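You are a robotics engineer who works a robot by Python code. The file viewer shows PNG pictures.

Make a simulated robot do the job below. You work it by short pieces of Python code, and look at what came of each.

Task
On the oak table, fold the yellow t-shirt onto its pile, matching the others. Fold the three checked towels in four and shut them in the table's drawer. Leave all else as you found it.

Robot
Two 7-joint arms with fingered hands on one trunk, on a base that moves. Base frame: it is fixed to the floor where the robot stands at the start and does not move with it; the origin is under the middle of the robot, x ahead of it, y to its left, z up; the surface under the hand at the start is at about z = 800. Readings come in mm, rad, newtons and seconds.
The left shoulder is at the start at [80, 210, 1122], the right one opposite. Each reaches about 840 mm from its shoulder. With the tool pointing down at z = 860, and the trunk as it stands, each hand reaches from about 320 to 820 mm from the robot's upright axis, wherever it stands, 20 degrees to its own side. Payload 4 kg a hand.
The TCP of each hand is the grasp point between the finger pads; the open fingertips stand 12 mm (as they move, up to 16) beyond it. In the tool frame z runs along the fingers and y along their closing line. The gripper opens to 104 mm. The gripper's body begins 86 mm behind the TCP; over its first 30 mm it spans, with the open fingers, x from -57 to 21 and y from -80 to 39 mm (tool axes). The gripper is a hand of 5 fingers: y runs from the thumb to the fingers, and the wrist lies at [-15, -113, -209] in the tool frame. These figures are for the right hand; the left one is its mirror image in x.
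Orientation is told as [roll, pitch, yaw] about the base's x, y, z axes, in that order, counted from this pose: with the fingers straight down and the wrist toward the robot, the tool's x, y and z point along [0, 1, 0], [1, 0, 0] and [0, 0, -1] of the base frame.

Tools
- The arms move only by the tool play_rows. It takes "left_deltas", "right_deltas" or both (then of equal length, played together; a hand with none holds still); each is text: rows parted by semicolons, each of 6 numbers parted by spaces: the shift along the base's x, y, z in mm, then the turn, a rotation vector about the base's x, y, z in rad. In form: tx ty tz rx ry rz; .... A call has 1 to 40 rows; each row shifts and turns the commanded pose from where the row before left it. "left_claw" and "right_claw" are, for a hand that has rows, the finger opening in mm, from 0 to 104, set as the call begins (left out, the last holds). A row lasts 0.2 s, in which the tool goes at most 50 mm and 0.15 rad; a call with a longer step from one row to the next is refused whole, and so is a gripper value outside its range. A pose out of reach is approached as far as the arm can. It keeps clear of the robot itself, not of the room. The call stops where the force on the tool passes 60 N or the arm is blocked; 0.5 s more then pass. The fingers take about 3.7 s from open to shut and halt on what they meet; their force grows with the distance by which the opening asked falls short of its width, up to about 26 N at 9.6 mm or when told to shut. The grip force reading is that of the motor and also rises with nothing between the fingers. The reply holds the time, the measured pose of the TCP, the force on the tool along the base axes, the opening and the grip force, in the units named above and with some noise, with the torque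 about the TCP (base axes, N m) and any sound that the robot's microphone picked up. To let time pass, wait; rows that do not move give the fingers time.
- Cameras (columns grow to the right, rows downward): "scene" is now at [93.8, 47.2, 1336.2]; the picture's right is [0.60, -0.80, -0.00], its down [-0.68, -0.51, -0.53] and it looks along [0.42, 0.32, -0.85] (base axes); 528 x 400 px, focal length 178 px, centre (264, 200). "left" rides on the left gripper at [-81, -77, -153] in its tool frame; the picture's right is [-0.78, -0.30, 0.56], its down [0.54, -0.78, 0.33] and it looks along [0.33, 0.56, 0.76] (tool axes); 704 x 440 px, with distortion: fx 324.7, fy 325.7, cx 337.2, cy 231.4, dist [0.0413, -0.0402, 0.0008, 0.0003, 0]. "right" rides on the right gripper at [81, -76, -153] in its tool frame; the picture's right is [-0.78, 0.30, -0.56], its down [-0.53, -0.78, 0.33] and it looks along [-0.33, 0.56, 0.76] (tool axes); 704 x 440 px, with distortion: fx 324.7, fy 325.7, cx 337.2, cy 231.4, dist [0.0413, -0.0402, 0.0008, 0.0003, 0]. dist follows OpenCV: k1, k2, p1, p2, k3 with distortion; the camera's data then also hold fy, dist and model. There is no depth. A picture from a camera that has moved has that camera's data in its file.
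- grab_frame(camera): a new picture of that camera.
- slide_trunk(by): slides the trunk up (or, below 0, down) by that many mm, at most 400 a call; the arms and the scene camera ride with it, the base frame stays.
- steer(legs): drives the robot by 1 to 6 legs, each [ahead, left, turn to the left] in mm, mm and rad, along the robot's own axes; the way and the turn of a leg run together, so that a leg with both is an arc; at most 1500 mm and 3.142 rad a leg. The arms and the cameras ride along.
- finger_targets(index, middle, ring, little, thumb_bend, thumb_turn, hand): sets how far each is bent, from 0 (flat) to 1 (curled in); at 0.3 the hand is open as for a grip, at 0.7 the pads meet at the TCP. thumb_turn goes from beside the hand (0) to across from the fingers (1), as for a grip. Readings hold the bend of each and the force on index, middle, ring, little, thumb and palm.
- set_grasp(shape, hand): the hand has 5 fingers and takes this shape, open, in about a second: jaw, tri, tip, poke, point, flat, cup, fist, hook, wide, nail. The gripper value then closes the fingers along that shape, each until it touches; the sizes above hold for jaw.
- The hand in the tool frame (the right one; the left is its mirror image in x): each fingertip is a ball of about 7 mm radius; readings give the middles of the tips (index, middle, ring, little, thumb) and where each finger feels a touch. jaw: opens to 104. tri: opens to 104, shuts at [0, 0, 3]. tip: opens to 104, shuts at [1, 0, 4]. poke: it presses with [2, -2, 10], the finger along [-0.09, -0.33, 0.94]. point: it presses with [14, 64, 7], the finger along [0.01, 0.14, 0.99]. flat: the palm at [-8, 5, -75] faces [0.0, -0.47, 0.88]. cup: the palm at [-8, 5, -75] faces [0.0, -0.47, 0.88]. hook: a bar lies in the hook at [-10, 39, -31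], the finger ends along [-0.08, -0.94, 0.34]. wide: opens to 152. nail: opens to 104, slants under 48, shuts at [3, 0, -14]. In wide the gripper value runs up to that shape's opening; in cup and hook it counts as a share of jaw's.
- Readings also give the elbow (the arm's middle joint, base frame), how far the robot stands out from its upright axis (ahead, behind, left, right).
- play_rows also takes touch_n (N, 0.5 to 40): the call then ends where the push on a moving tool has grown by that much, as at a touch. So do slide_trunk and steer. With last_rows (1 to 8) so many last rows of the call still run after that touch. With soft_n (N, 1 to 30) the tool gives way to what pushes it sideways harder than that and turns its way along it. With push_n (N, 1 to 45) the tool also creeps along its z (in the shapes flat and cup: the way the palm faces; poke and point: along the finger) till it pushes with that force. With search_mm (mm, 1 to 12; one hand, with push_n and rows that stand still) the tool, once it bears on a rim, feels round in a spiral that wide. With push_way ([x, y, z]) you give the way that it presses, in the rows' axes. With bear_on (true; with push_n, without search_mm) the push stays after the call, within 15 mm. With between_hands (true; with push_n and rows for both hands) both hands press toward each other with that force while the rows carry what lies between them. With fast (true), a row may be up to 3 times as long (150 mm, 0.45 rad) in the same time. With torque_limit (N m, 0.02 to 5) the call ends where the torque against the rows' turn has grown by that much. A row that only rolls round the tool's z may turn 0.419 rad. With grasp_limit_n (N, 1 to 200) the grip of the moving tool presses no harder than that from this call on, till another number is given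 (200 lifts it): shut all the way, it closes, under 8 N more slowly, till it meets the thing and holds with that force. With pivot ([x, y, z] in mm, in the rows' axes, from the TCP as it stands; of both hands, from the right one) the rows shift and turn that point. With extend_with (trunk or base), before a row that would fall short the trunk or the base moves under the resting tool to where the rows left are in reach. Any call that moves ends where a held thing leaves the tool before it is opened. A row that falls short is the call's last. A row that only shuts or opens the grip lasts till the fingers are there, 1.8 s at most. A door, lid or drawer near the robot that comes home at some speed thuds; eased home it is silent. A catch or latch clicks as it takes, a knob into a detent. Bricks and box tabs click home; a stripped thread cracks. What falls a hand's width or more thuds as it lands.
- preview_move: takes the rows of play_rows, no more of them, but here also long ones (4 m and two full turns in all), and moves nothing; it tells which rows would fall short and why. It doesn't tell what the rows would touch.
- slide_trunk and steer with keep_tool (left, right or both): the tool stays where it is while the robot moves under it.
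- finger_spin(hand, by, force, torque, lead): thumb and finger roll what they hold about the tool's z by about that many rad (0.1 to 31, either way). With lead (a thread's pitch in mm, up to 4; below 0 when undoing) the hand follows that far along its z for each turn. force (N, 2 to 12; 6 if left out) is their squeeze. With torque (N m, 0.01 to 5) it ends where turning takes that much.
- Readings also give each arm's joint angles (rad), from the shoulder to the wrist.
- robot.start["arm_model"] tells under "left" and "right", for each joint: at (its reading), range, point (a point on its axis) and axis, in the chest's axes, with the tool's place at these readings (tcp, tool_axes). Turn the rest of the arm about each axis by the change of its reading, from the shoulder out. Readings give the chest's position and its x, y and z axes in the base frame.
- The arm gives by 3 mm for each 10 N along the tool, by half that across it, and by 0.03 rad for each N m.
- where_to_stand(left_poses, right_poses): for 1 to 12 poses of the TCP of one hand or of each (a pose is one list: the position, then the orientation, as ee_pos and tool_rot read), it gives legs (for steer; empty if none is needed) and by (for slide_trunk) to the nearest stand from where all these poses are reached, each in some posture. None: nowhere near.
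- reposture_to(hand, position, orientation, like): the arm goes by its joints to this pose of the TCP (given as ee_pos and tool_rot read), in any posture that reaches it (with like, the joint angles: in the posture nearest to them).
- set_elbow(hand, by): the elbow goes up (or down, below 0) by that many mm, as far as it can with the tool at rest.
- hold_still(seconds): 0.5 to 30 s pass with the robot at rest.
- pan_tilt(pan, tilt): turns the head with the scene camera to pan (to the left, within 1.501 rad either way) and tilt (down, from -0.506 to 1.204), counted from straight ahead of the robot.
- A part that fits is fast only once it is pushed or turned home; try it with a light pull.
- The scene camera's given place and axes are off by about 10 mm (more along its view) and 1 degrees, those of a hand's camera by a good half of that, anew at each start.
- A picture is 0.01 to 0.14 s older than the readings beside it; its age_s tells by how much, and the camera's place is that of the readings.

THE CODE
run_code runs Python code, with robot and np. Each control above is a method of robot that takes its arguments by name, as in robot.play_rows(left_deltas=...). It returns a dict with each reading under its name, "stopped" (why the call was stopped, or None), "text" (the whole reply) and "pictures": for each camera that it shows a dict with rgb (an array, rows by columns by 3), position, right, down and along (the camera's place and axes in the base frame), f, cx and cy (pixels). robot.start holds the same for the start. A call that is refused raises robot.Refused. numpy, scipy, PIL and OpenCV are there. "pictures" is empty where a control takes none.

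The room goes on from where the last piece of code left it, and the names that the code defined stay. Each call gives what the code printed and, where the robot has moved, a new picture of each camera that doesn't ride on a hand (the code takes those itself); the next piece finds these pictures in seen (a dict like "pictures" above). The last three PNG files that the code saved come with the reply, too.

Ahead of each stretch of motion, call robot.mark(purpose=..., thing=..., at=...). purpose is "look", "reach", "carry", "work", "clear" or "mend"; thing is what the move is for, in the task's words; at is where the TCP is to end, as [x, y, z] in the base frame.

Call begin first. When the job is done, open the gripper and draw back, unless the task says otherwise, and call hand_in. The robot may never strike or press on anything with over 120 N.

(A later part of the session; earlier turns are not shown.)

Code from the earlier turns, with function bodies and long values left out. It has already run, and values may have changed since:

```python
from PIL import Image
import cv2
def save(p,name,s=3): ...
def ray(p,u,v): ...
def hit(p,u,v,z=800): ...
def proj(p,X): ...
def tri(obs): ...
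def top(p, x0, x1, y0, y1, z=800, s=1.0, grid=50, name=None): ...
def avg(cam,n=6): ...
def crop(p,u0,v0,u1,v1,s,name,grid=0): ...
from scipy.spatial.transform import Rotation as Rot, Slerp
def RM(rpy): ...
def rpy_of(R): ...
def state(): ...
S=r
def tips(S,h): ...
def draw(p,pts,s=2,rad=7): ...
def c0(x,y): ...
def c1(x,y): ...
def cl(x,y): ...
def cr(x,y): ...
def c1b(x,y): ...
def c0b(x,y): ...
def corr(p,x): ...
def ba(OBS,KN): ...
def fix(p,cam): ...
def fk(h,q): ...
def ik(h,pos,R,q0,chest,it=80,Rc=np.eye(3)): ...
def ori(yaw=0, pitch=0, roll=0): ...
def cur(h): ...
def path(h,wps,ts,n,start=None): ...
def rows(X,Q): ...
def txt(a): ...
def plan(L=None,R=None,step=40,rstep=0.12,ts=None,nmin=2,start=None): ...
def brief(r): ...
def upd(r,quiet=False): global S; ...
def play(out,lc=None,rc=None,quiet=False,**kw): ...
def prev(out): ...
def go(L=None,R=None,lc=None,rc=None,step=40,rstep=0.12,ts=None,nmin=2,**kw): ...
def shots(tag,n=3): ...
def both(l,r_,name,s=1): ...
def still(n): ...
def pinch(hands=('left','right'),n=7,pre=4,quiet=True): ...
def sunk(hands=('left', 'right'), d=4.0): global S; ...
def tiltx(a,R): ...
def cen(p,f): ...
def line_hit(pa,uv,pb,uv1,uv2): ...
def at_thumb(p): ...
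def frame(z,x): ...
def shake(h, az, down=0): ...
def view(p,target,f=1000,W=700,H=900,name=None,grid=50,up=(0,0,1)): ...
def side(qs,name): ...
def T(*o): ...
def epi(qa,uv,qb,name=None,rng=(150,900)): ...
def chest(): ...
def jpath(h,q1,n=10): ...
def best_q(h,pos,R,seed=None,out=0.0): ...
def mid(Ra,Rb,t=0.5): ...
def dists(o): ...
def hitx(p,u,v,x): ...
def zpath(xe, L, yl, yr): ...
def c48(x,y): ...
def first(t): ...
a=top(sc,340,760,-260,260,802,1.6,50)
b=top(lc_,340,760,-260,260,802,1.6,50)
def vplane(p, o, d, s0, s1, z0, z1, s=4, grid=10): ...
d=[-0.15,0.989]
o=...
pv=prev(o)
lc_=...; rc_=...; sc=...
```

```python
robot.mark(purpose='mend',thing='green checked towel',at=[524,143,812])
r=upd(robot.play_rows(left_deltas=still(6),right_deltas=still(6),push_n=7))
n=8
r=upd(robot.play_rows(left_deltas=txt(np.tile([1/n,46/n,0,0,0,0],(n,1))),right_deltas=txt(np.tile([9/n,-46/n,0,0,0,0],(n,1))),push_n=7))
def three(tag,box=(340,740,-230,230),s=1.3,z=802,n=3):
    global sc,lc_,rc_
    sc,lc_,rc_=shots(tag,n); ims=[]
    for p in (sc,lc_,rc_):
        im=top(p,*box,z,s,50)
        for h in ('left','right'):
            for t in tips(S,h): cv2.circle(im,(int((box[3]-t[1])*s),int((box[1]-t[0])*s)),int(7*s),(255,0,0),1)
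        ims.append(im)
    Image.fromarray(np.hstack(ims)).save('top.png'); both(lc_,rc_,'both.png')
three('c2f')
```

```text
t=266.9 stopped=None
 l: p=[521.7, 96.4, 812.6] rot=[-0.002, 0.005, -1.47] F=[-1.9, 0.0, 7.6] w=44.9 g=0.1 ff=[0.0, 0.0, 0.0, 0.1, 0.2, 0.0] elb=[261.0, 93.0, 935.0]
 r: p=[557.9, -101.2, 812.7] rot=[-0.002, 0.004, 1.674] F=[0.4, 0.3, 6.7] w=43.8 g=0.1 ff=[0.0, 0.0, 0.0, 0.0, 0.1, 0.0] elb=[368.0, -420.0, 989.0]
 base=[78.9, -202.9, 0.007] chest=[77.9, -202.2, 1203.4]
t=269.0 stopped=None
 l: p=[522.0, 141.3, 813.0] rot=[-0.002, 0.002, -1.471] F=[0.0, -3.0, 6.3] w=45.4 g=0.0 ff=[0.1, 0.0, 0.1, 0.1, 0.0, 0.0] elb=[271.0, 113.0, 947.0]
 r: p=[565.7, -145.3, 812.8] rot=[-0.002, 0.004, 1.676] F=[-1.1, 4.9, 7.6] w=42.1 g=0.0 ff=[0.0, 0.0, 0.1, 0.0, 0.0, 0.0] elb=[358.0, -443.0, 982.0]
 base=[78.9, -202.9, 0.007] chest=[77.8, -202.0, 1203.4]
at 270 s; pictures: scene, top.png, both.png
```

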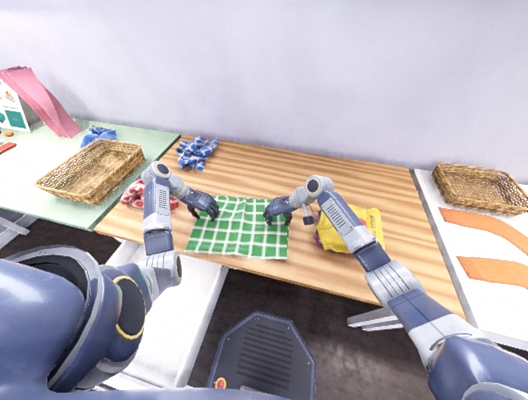

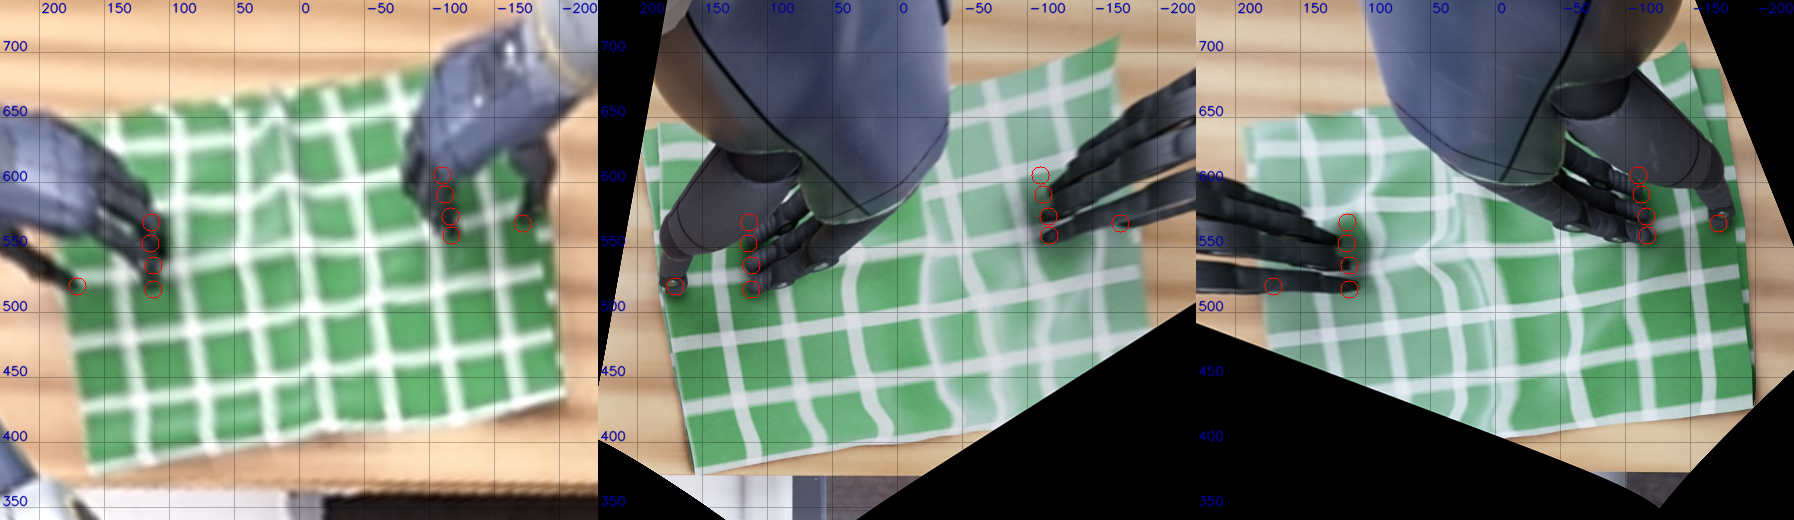

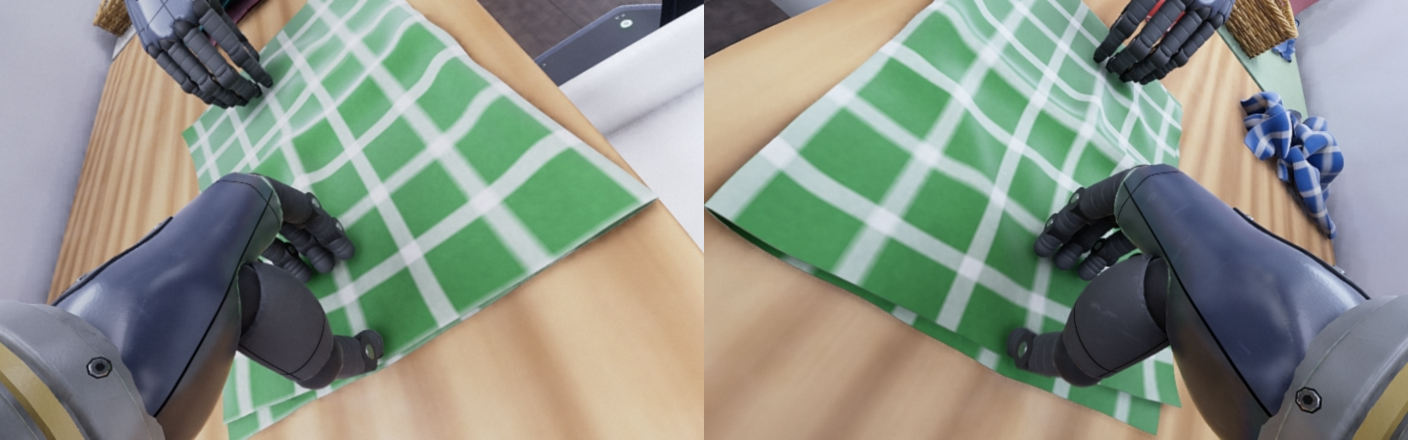

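```python
sc=fix(avg('scene',8),'scene')
top(sc,350,730,-230,230,803,2.6,50,'top.png')
a=top(rc_,500,730,-200,200,803,2.2,50); b=top(lc_,500,730,-200,200,803,2.2,50)
Image.fromarray(np.vstack([a,b])).save('v.png')
```

```text
at 270 s; pictures: top.png, v.png
```

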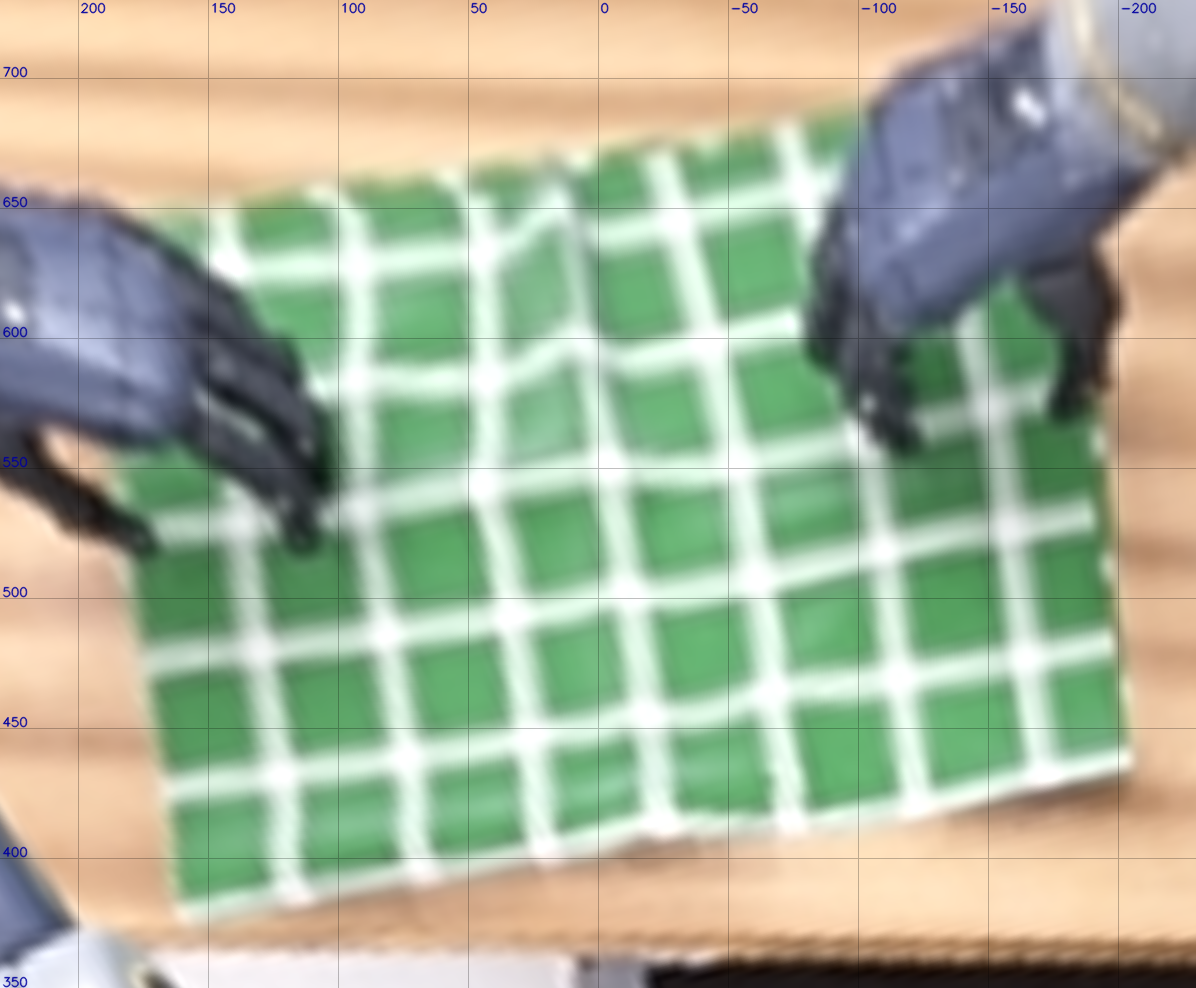

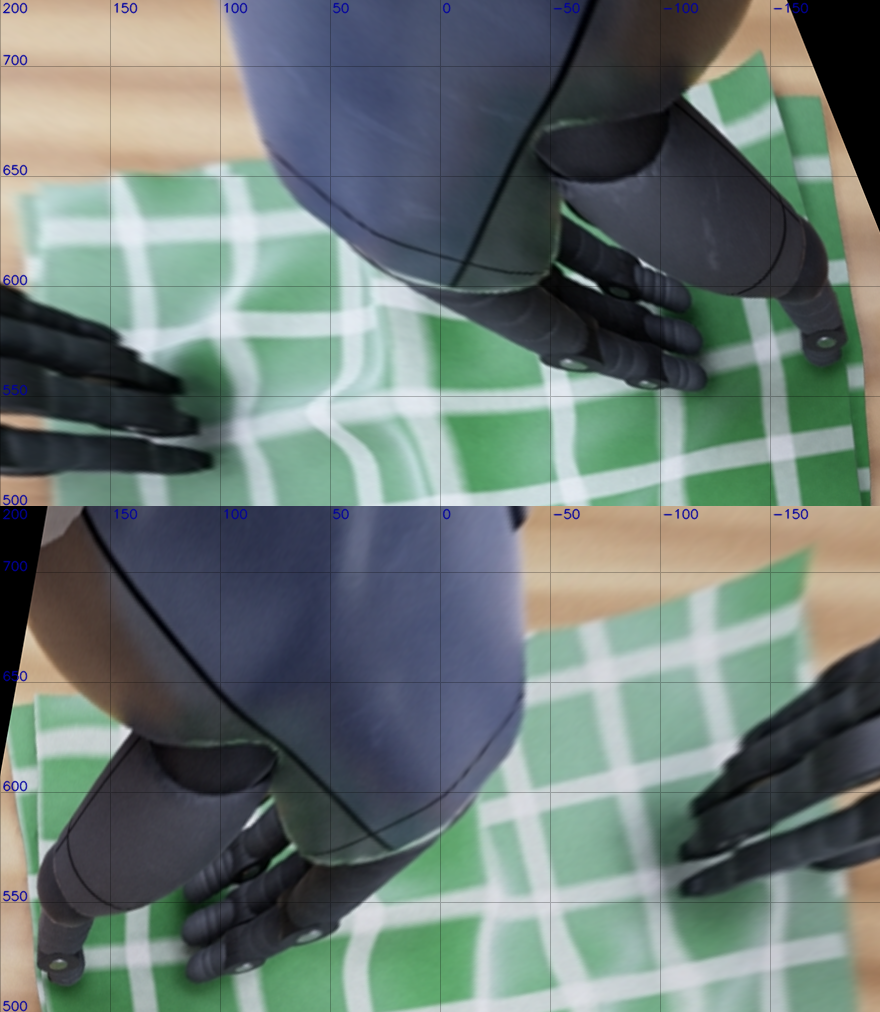

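```python
sunk()
robot.mark(purpose='mend',thing='green checked towel',at=[634,6,815])
o=plan(L=[([526,141,850],ori(-84,0)),([606,92,868],ori(-83,0)),([633,12,850],ori(-83,0)),([634,6,819],ori(-83,0))],
       R=[([562,-145,850],ori(96,0)),([470,-100,868],ori(97,0)),([435,-24,850],ori(97,0)),([434,-18,819],ori(97,0))],step=32)
pv=prev(o); print(dists(o).round())
if 'every row is in reach' in pv['text']:
    play(o,60,60)
    r=upd(robot.play_rows(left_deltas=still(7),right_deltas=still(7),push_n=9))
    three('c2g')
```

```text
preview 12 rows: every row is in reach
left fingertips at the last pose, as now bent (base frame): [[632.0, -23.0, 816.0], [649.0, -19.0, 816.0], [666.0, -19.0, 820.0], [681.0, -19.0, 832.0], [631.0, 37.0, 817.0]]
right fingertips at the last pose, as now bent (base frame): [[425.0, 8.0, 814.0], [442.0, 10.0, 814.0], [459.0, 12.0, 818.0], [474.0, 16.0, 830.0], [439.0, -52.0, 815.0]]
[290. 289. 284. 266. 249. 239. 226. 208. 201. 201. 201. 201.]
t=273.1 stopped=None
 l: p=[634.2, 7.4, 820.2] rot=[-0.002, -0.002, -1.445] F=[-0.7, 0.5, 0.6] w=61.3 g=0.0 ff=[0.0, 0.0, 0.0, 0.1, 0.0, 0.0] elb=[337.0, 96.0, 981.0]
 r: p=[434.9, -20.7, 818.1] rot=[0.002, -0.003, 1.691] F=[-1.0, 1.2, 1.6] w=59.1 g=0.1 ff=[0.0, 0.0, 0.0, 0.0, 0.1, 0.0] elb=[334.0, -397.0, 961.0]
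 base=[78.9, -202.9, 0.007] chest=[79.4, -201.6, 1203.3]
t=274.9 stopped=None
 l: p=[634.9, 7.1, 812.6] rot=[0.005, -0.005, -1.445] F=[-2.5, 1.0, 9.5] w=60.1 g=0.0 ff=[0.0, 0.1, 0.1, 0.0, 0.0, 0.0] elb=[336.0, 95.0, 980.0]
 r: p=[435.2, -20.1, 812.4] rot=[-0.002, -0.004, 1.69] F=[-2.1, -0.8, 7.2] w=60.5 g=4.2 ff=[0.1, 0.0, 0.0, 0.1, 0.0, 0.0] elb=[333.0, -396.0, 960.0]
 base=[78.9, -202.9, 0.007] chest=[77.4, -202.3, 1203.3]
at 275 s; pictures: scene, top.png, both.png
```

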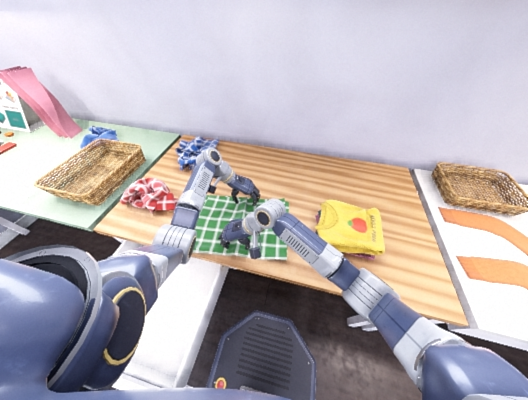

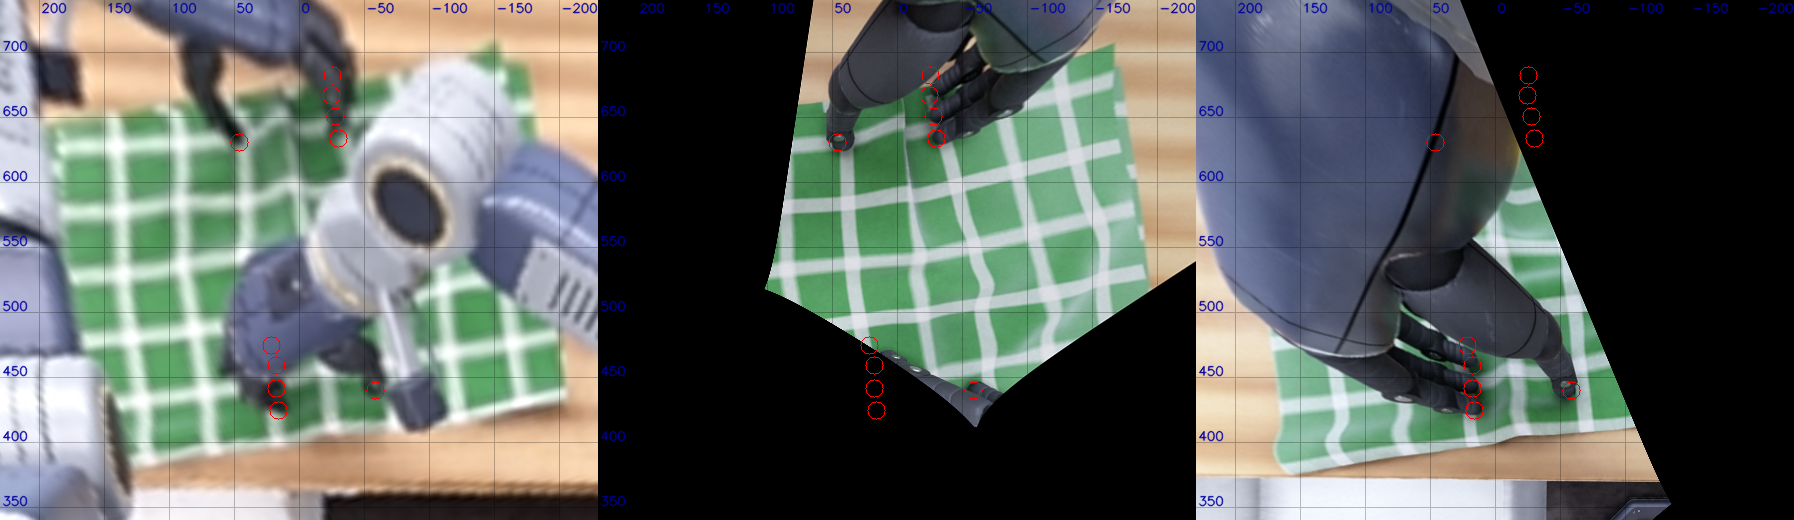

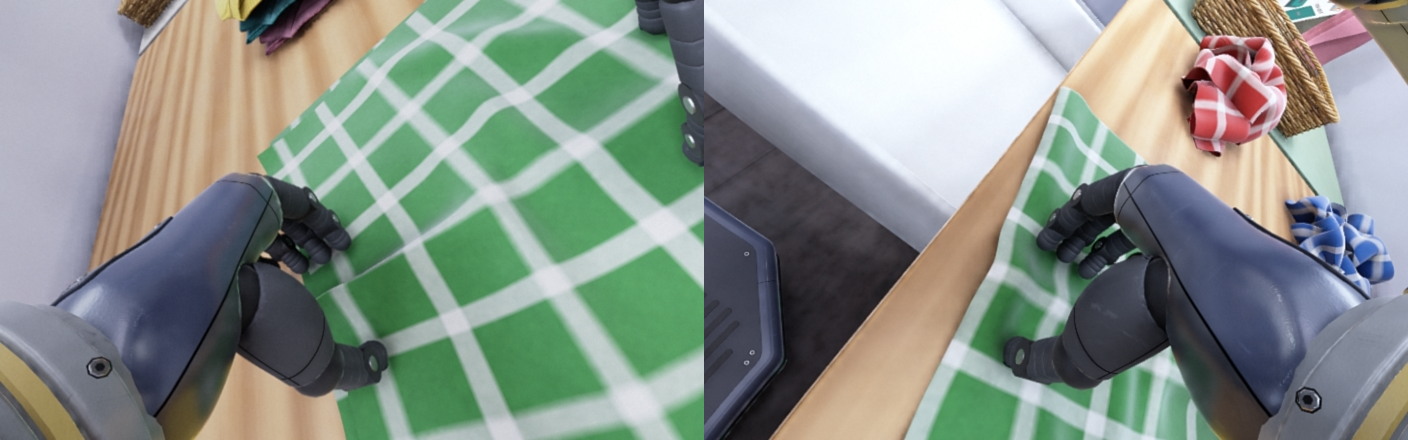

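```python
robot.mark(purpose='work',thing='green checked towel',at=[635,7,862])
r=upd(robot.play_rows(left_deltas=still(2),right_deltas=still(2),left_claw=0,right_claw=0,push_n=9))
sc0,lc0,rc0=shots('c2h0',2); S0=S
sunk()
o=plan(L=[([635,7,868],ori(-83,0))],R=[([435,-19,868],ori(97,0))],step=14)
play(o)
three('c2h')
both(lc0,rc0,'v.png')
```

```text
t=278.8 stopped=None
 l: p=[634.8, 7.2, 813.6] rot=[0.005, 0.0, -1.445] F=[-2.3, 1.2, 8.3] w=0.0 g=26.0 ff=[0.0, 0.0, 0.0, 0.0, 0.1, 0.1] elb=[337.0, 95.0, 980.0]
 r: p=[434.3, -19.7, 812.6] rot=[-0.002, -0.012, 1.69] F=[-0.7, -0.3, 7.8] w=5.5 g=25.6 ff=[0.2, 0.0, 0.1, 0.1, 0.0, 0.0] elb=[331.0, -397.0, 958.9]
 base=[78.9, -202.9, 0.007] chest=[77.3, -202.4, 1203.2]
t=280.7 stopped=None
 l: p=[634.7, 7.8, 867.7] rot=[-0.009, -0.003, -1.443] F=[-2.1, -0.6, -0.3] w=0.0 g=26.2 ff=[0.0, 0.0, 0.1, 0.0, 0.0, 0.1] elb=[347.0, 100.0, 991.0]
 r: p=[435.8, -19.8, 867.0] rot=[0.005, 0.011, 1.696] F=[-1.7, 1.8, -2.6] w=0.0 g=25.8 ff=[0.1, 0.0, 0.0, 0.0, 0.1, 0.1] elb=[352.0, -389.0, 976.0]
 base=[78.9, -202.9, 0.007] chest=[79.6, -201.5, 1203.2]
at 281 s; pictures: scene, top.png, both.png, v.png
```

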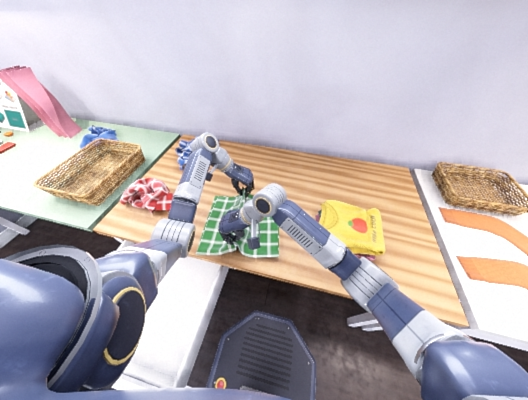

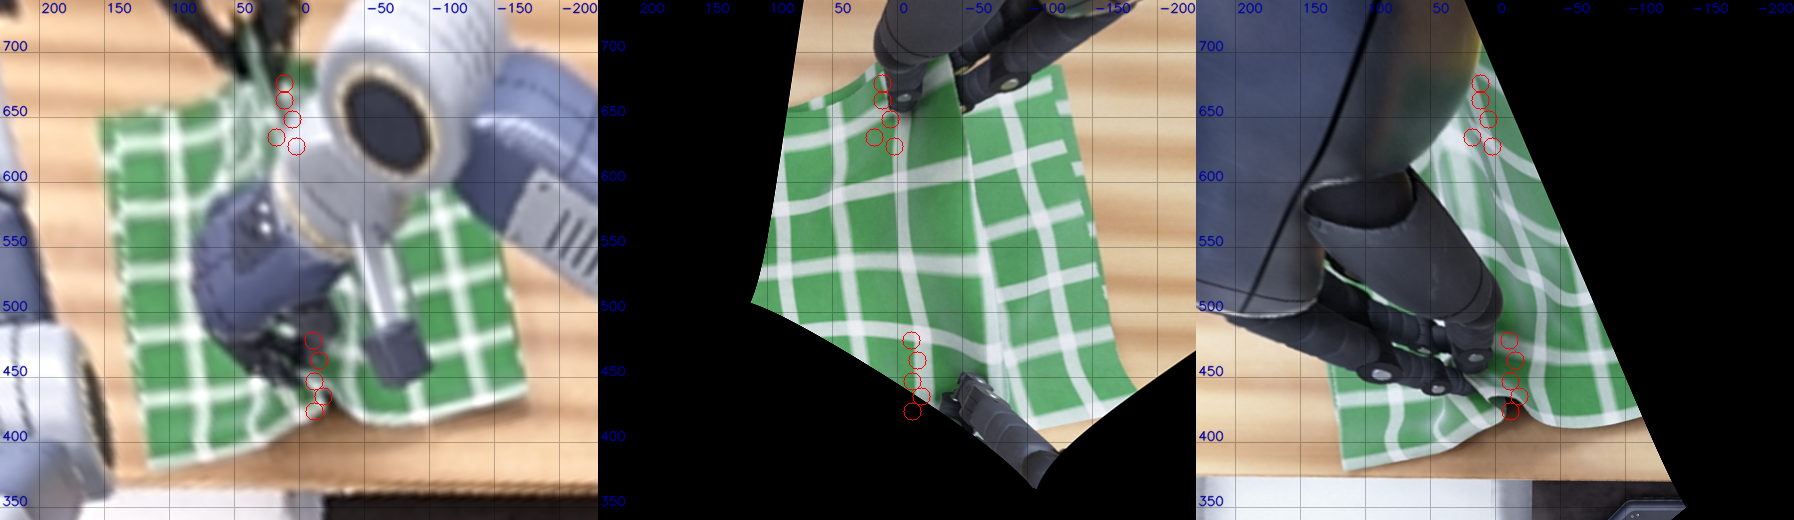

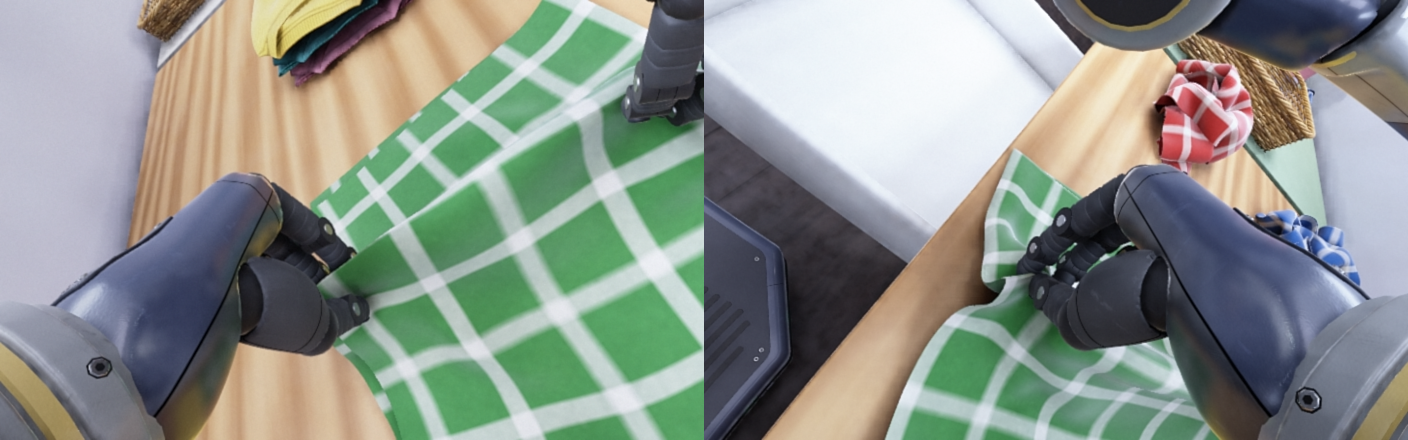

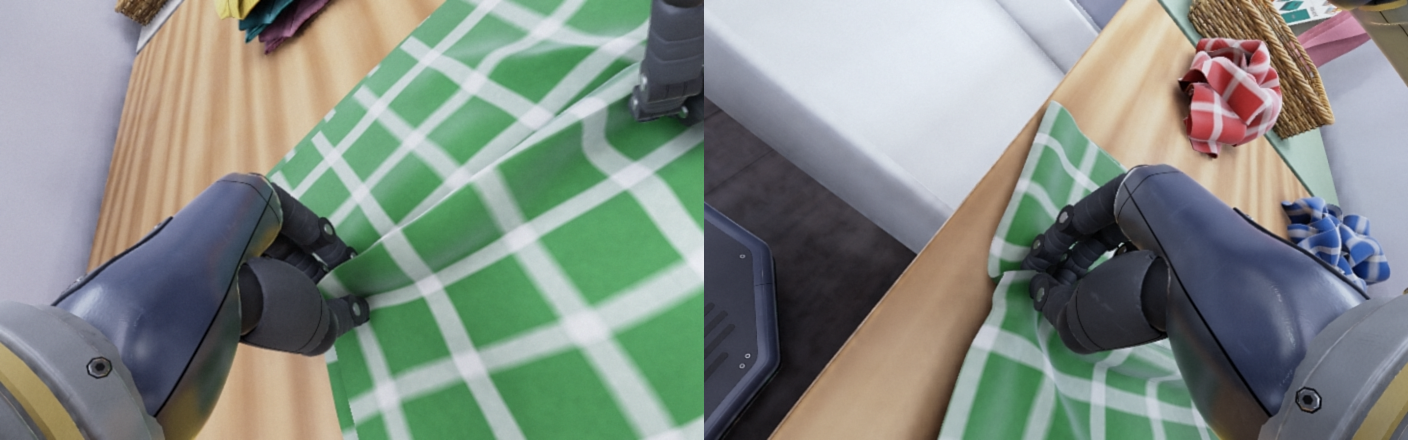

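```python
robot.mark(purpose='carry',thing='green checked towel',at=[644,-3,1000])
o=plan(L=[([636,6,940],ori(-84,0)),([645,-3,1000],ori(-90,0))],R=[([436,-18,940],ori(96,0)),([443,-3,1000],ori(90,0))],step=22)
pv=prev(o); print(dists(o).round())
if 'every row is in reach' in pv['text']:
    r=play(o)
    sc,lc_,rc_=shots('c2i',3); both(lc_,rc_,'both.png'); view(sc,[540,0,900],800,900,800,'s.png')
    print([ (k,v) for k,v in S.items() if 'stand' in k or 'out' in k])
```

```text
preview 7 rows: every row is in reach
left fingertips at the last pose, as now bent (base frame): [[636.0, -9.0, 995.0], [657.0, -8.0, 995.0], [672.0, -4.0, 999.0], [686.0, -6.0, 1011.0], [644.0, 6.0, 996.0]]
right fingertips at the last pose, as now bent (base frame): [[432.0, 6.0, 995.0], [455.0, 4.0, 995.0], [470.0, -2.0, 999.0], [485.0, 0.0, 1012.0], [442.0, -2.0, 1001.0]]
[201. 201. 201. 202. 201. 202. 202.]
t=282.8 stopped=None
 l: p=[644.1, -3.6, 1000.0] rot=[0.0, 0.003, -1.576] F=[-0.3, 0.0, -0.2] w=0.0 g=25.6 ff=[0.0, 0.0, 0.0, 0.0, 0.0, 0.0] elb=[395.0, 119.0, 1062.1]
 r: p=[442.4, -2.9, 1000.0] rot=[0.003, -0.005, 1.572] F=[-0.1, 0.7, -2.1] w=0.0 g=26.3 ff=[0.1, 0.0, 0.0, 0.0, 0.0, 0.1] elb=[399.0, -357.0, 1035.0]
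 base=[78.9, -202.9, 0.007] chest=[79.9, -201.5, 1204.5]
[("left joints allow a turn about the tool's z of", [0.698, -1.222]), ("right joints allow a turn about the tool's z of", [2.967, -1.571]), ('stands out', [630.0, 270.0, 380.0, 290.0])]
at 283 s; pictures: scene, both.png, s.png
```

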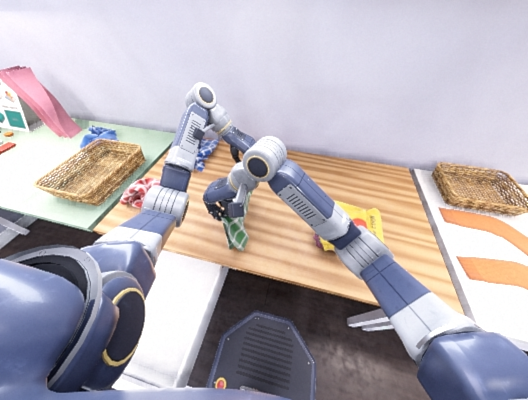

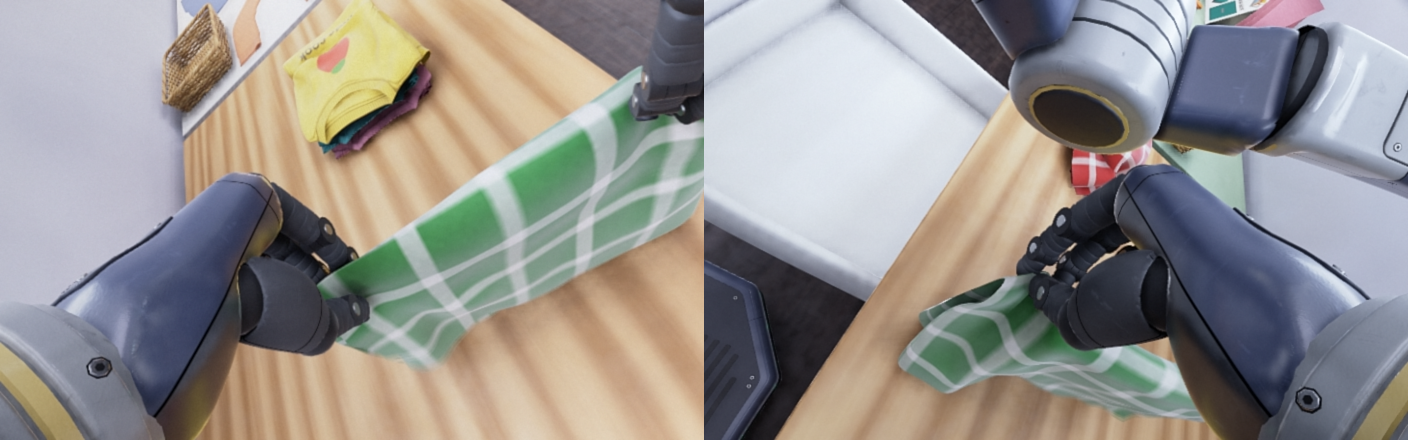

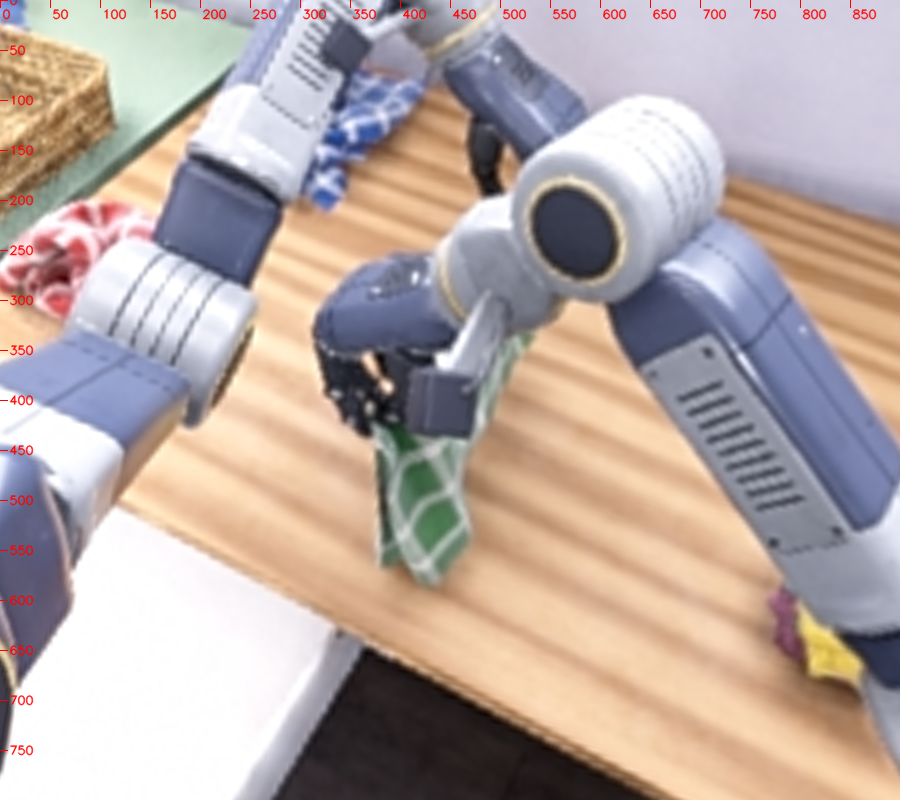

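```python
robot.mark(purpose='carry',thing='green checked towel',at=[286,400,1000])
r=upd(robot.steer(legs=[[-140,0,-0.007],[-218,403,0]]))
print(r['text'][:300])
sc,lc_,rc_=shots('c2j',3); both(lc_,rc_,'both.png'); save(sc,'sc.png',2)
a=top(sc,-80,480,-50,560,745,1.3,50); b=top(sc,-80,480,-50,560,800,1.3,50)
Image.fromarray(np.hstack([a,b])).save('top.png')
```

```text
t=287.6 stopped=None
 l: p=[281.6, 405.1, 1000.1] rot=[0.002, 0.002, -1.588] F=[-1.0, -1.8, 0.1] w=0.0 g=25.1 ff=[0.0, 0.0, 0.1, 0.0, 0.0, 0.0] elb=[34.0, 530.0, 1062.0]
 r: p=[79.9, 408.5, 999.4] rot=[0.0, -0.002, 1.559] F=[0.6, 0.1, 0.1] w=0.0 g=26.1 ff=[0.0, 0.0, 0.0, 0.0, 0.0, 0.0] elb=[32.0, 54.0, 1036.0]
 base=[-287.0, 214.1, -0.007] chest=[-285.4, 214.0, 1204.4]
clock: 287.6
left_ee_pos: [281.6, 405.1, 1000.1]
left_tool_rot: [0.002, 0.002, -1.588]
left_ft_force: [-1.0, -1.8, 0.1]
left_torque: [0.42, -0.17, -0.04]
left_grip_width: 0.0
left_grasp_force: 25.1
left_shape: jaw
left_bend: [0.7, 0.71, 0.72, 0.72, 0.7, 1.0]
left_finger forces: [0.0, 0.0, 0.1, 0.0,
at 288 s; pictures: scene, both.png, sc.png, top.png
```

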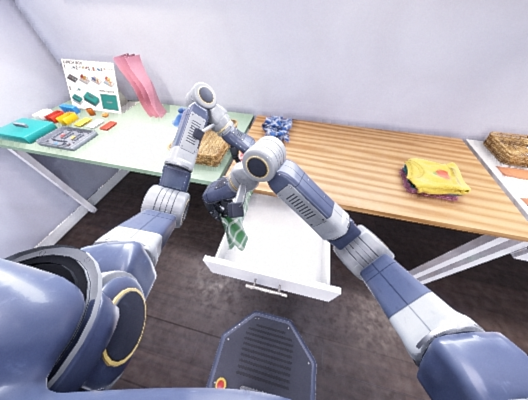

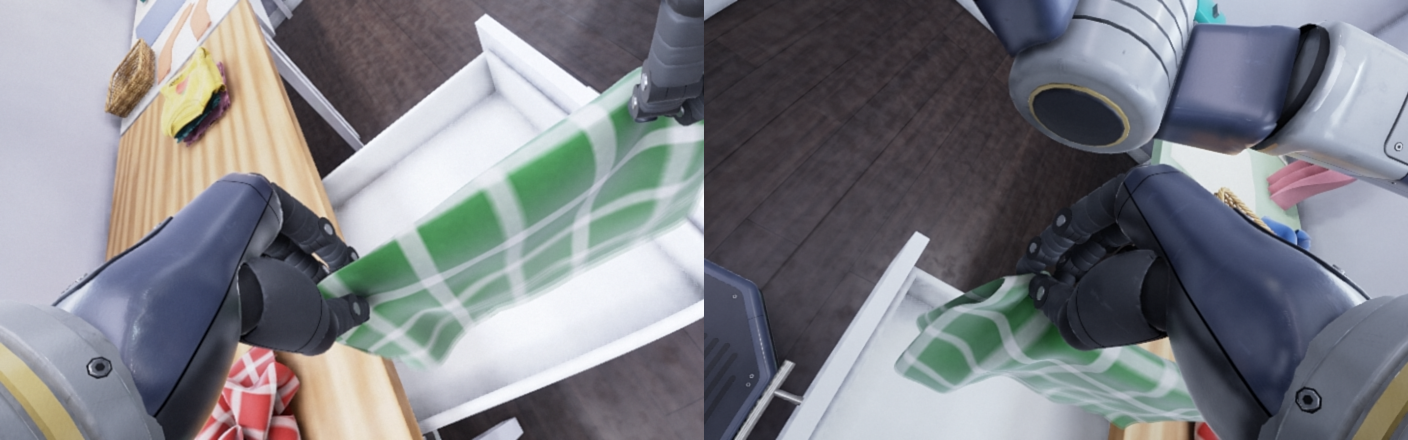

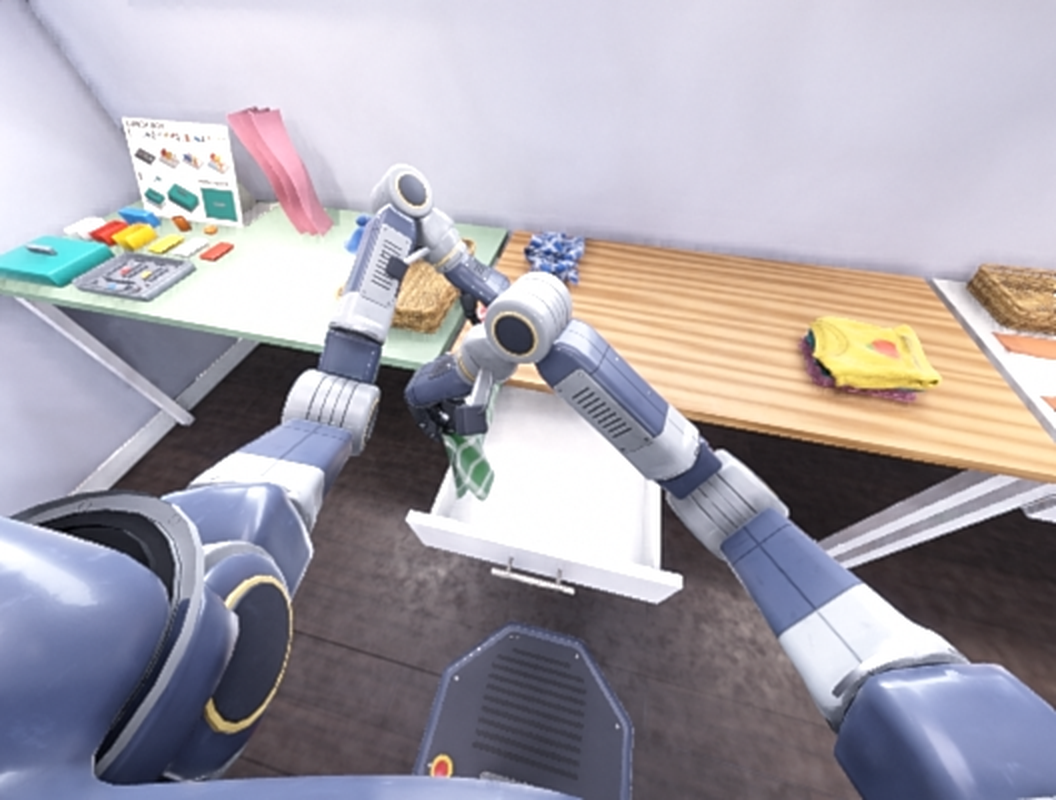

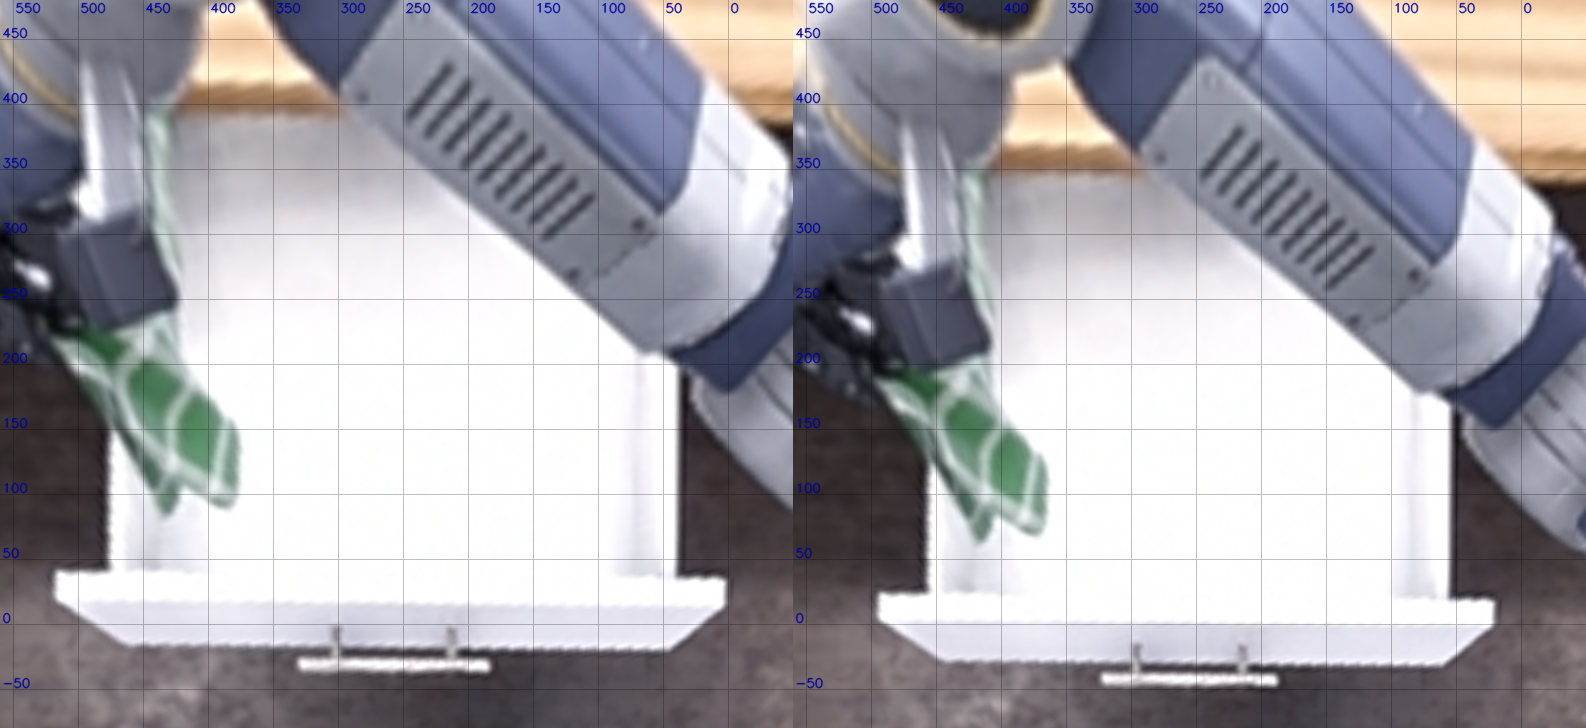

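```python
qs=view(sc,[60,390,880],1400,600,700); qr=view(rc_,[60,390,880],800,600,700); ql=view(lc_,[280,400,880],700,600,700)
side([qs,qr,ql],'v.png')
a=top(lc_,-20,440,0,520,745,1.4,50); b=top(lc_,-20,440,0,520,800,1.4,50)
Image.fromarray(np.hstack([a,b])).save('top.png')
print(tiltx(10,ori(90,0)).round(2))
```

```text
[[-1.    0.    0.  ]
 [ 0.    0.98  0.17]
 [ 0.    0.17 -0.98]]
at 288 s; pictures: v.png, top.png
```

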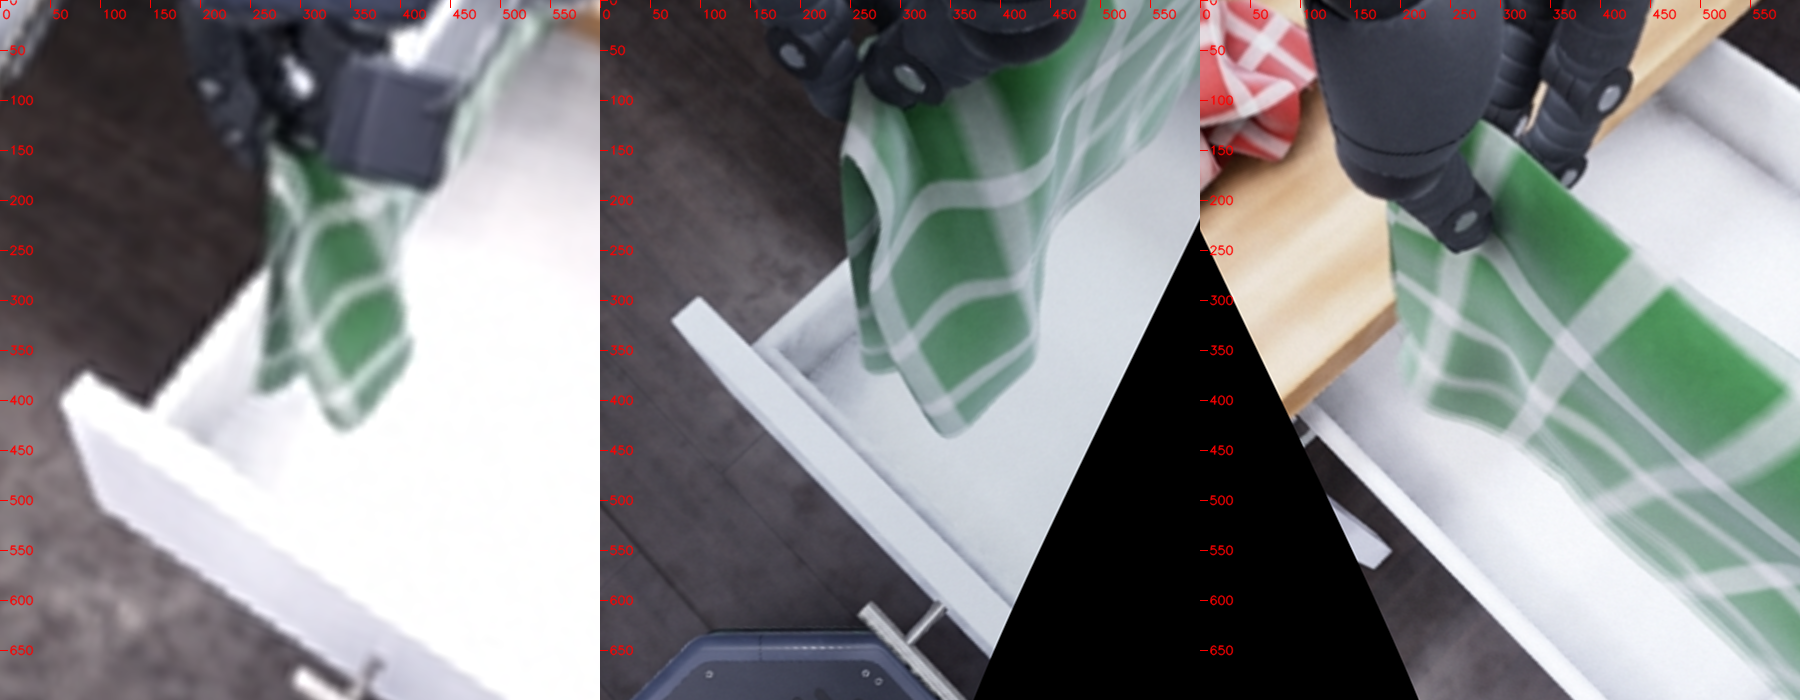

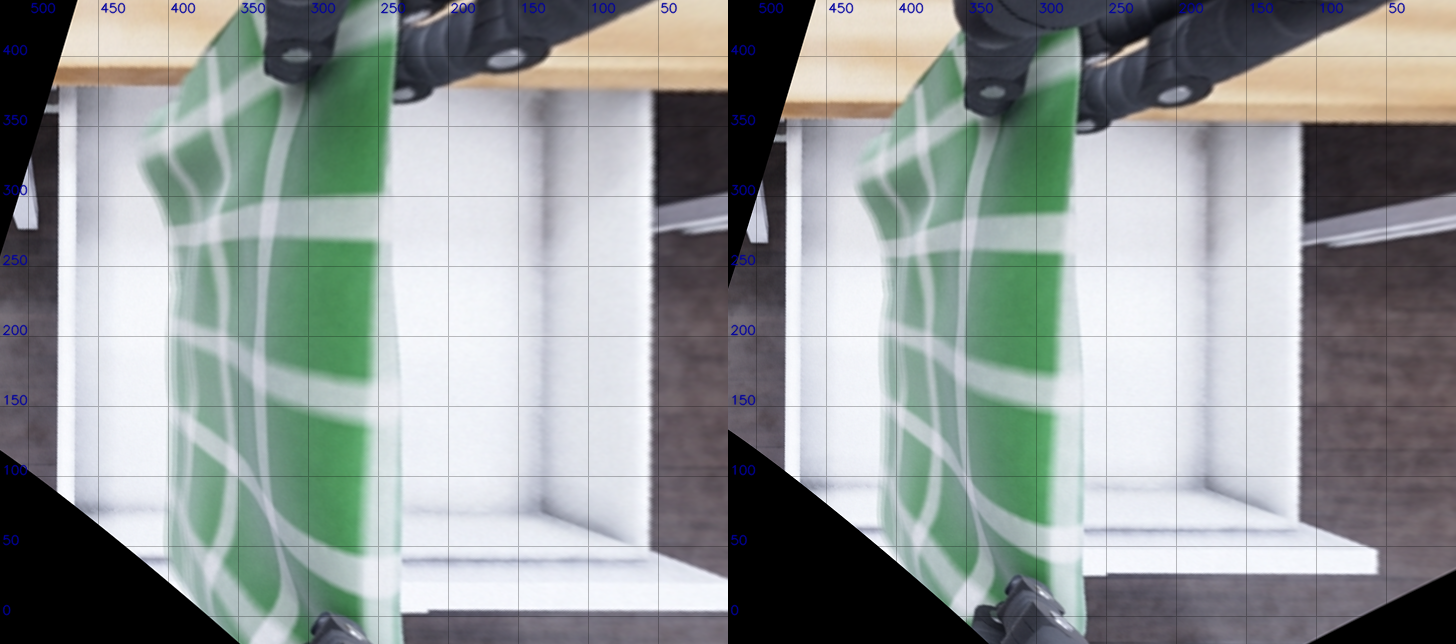

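```python
robot.mark(purpose='carry',thing='green checked towel',at=[300,200,670])
r=upd(robot.slide_trunk(by=-95))
def tilty(d,R): return Rot.from_rotvec([0,np.radians(d),0]).as_matrix()@R
def laypath(xl,xr,pts):
    L=[([xl,y,z],tiltx(tl,tilty(-5*k,ori(-90,0)))) for y,z,tl,tr,k in pts]
    R=[([xr,y,z],tiltx(tr,tilty(5*k,ori(90,0)))) for y,z,tl,tr,k in pts]
    return L,R
pts=[(404,860,0,0,.5),(398,815,0,0,1),(365,797,3,2,1),(325,778,8,5,1),(272,738,14,8,1),(228,698,18,10,1),(207,680,20,10,1)]
L,R=laypath(300,98,pts)
o=plan(L=L,R=R,step=22); pv=prev(o); print(pv['text'])
c,Rc=chest()
for h,W in (('left',L),('right',R)):
    q=np.array(S[h+'_joint angles'])
    for p,Rm in W:
        q,e,er,pt=ik(h,p,Rm,q,c,Rc=Rc); print(h,q.round(2),round(e,1),pt[3].round(),pt[5].round())
```

```text
t=290.0 stopped=None
 l: p=[281.4, 403.9, 906.3] rot=[0.002, 0.002, -1.588] F=[-0.9, 0.6, 0.3] w=0.0 g=25.8 ff=[0.1, 0.0, 0.0, 0.1, 0.0, 0.1] elb=[35.0, 529.0, 967.0]
 r: p=[80.1, 408.0, 904.9] rot=[0.0, -0.002, 1.559] F=[0.0, 0.0, -1.5] w=0.0 g=26.3 ff=[0.1, 0.0, 0.1, 0.0, 0.0, 0.0] elb=[33.0, 55.0, 941.0]
 base=[-287.0, 214.2, -0.007] chest=[-285.6, 213.2, 1109.3]
preview 18 rows: every row is in reach
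left fingertips at the last pose, as now bent (base frame): [[293.0, 204.0, 672.0], [313.0, 204.0, 674.0], [328.0, 206.0, 681.0], [341.0, 200.0, 692.0], [300.0, 218.0, 679.0]]
right fingertips at the last pose, as now bent (base frame): [[86.0, 217.0, 677.0], [109.0, 215.0, 675.0], [125.0, 209.0, 676.0], [141.0, 208.0, 688.0], [97.0, 208.0, 681.0]]
every row is in reach
left fingertips at the last pose, as now bent (base frame): [[293.0, 204.0, 672.0], [313.0, 204.0, 674.0], [328.0, 206.0, 681.0], [341.0, 200.0, 692.0], [300.0, 218.0, 679.0]]
right fingertips at the last pose, as now bent (base frame): [[86.0, 217.0, 677.0], [109.0, 215.0, 675.0], [125.0, 209.0, 676.0], [141.0, 208.0, 688.0], [97.0, 208.0, 681.0]]
left [ 0.33  1.06 -0.32  0.91  0.98 -1.85 -1.42] 0.1 [ 32. 508. 946.] [ 306.  517. 1070.]
left [ 0.32  0.96 -0.31  0.94  0.93 -1.77 -1.49] 0.0 [ 15. 500. 921.] [ 297.  511. 1025.]
left [ 0.26  0.92 -0.34  0.96  0.88 -1.7  -1.44] 0.0 [ 13. 484. 913.] [ 297.  467. 1012.]
left [ 0.17  0.91 -0.4   0.96  0.81 -1.63 -1.35] 0.1 [ 16. 465. 910.] [ 297.  408. 1002.]
left [ 0.02  0.91 -0.46  0.86  0.72 -1.5  -1.27] 0.2 [ 20. 434. 911.] [297. 331. 969.]
left [-0.12  0.94 -0.49  0.67  0.67 -1.36 -1.22] 0.2 [ 26. 402. 919.] [297. 271. 933.]
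left [-0.2   0.98 -0.5   0.54  0.66 -1.28 -1.2 ] 0.0 [ 31. 382. 928.] [297. 242. 916.]
right [-0.26  0.96 -0.8   1.36  1.   -1.44 -0.37] 0.1 [ 24.  46. 925.] [ 122.  291. 1069.]
right [-0.23  0.87 -0.82  1.31  1.   -1.37 -0.44] 0.0 [  9.  36. 905.] [ 131.  285. 1022.]
right [-0.11  0.76 -0.83  1.4   1.   -1.37 -0.52] 0.0 [-11.   7. 883.] [ 131.  244. 1000.]
right [ 0.04  0.63 -0.84  1.49  1.01 -1.38 -0.65] 0.1 [-44. -22. 860.] [131. 194. 975.]
right [ 0.25  0.46 -0.86  1.52  1.03 -1.39 -0.89] 0.2 [-95. -45. 835.] [131. 131. 927.]
right [ 0.42  0.35 -0.86  1.48  1.04 -1.42 -1.12] 0.1 [-133.  -49.  823.] [131.  80. 882.]
right [ 0.48  0.32 -0.85  1.45  1.03 -1.44 -1.21] 0.0 [-145.  -50.  820.] [131.  59. 864.]
at 290 s; pictures: scene
```

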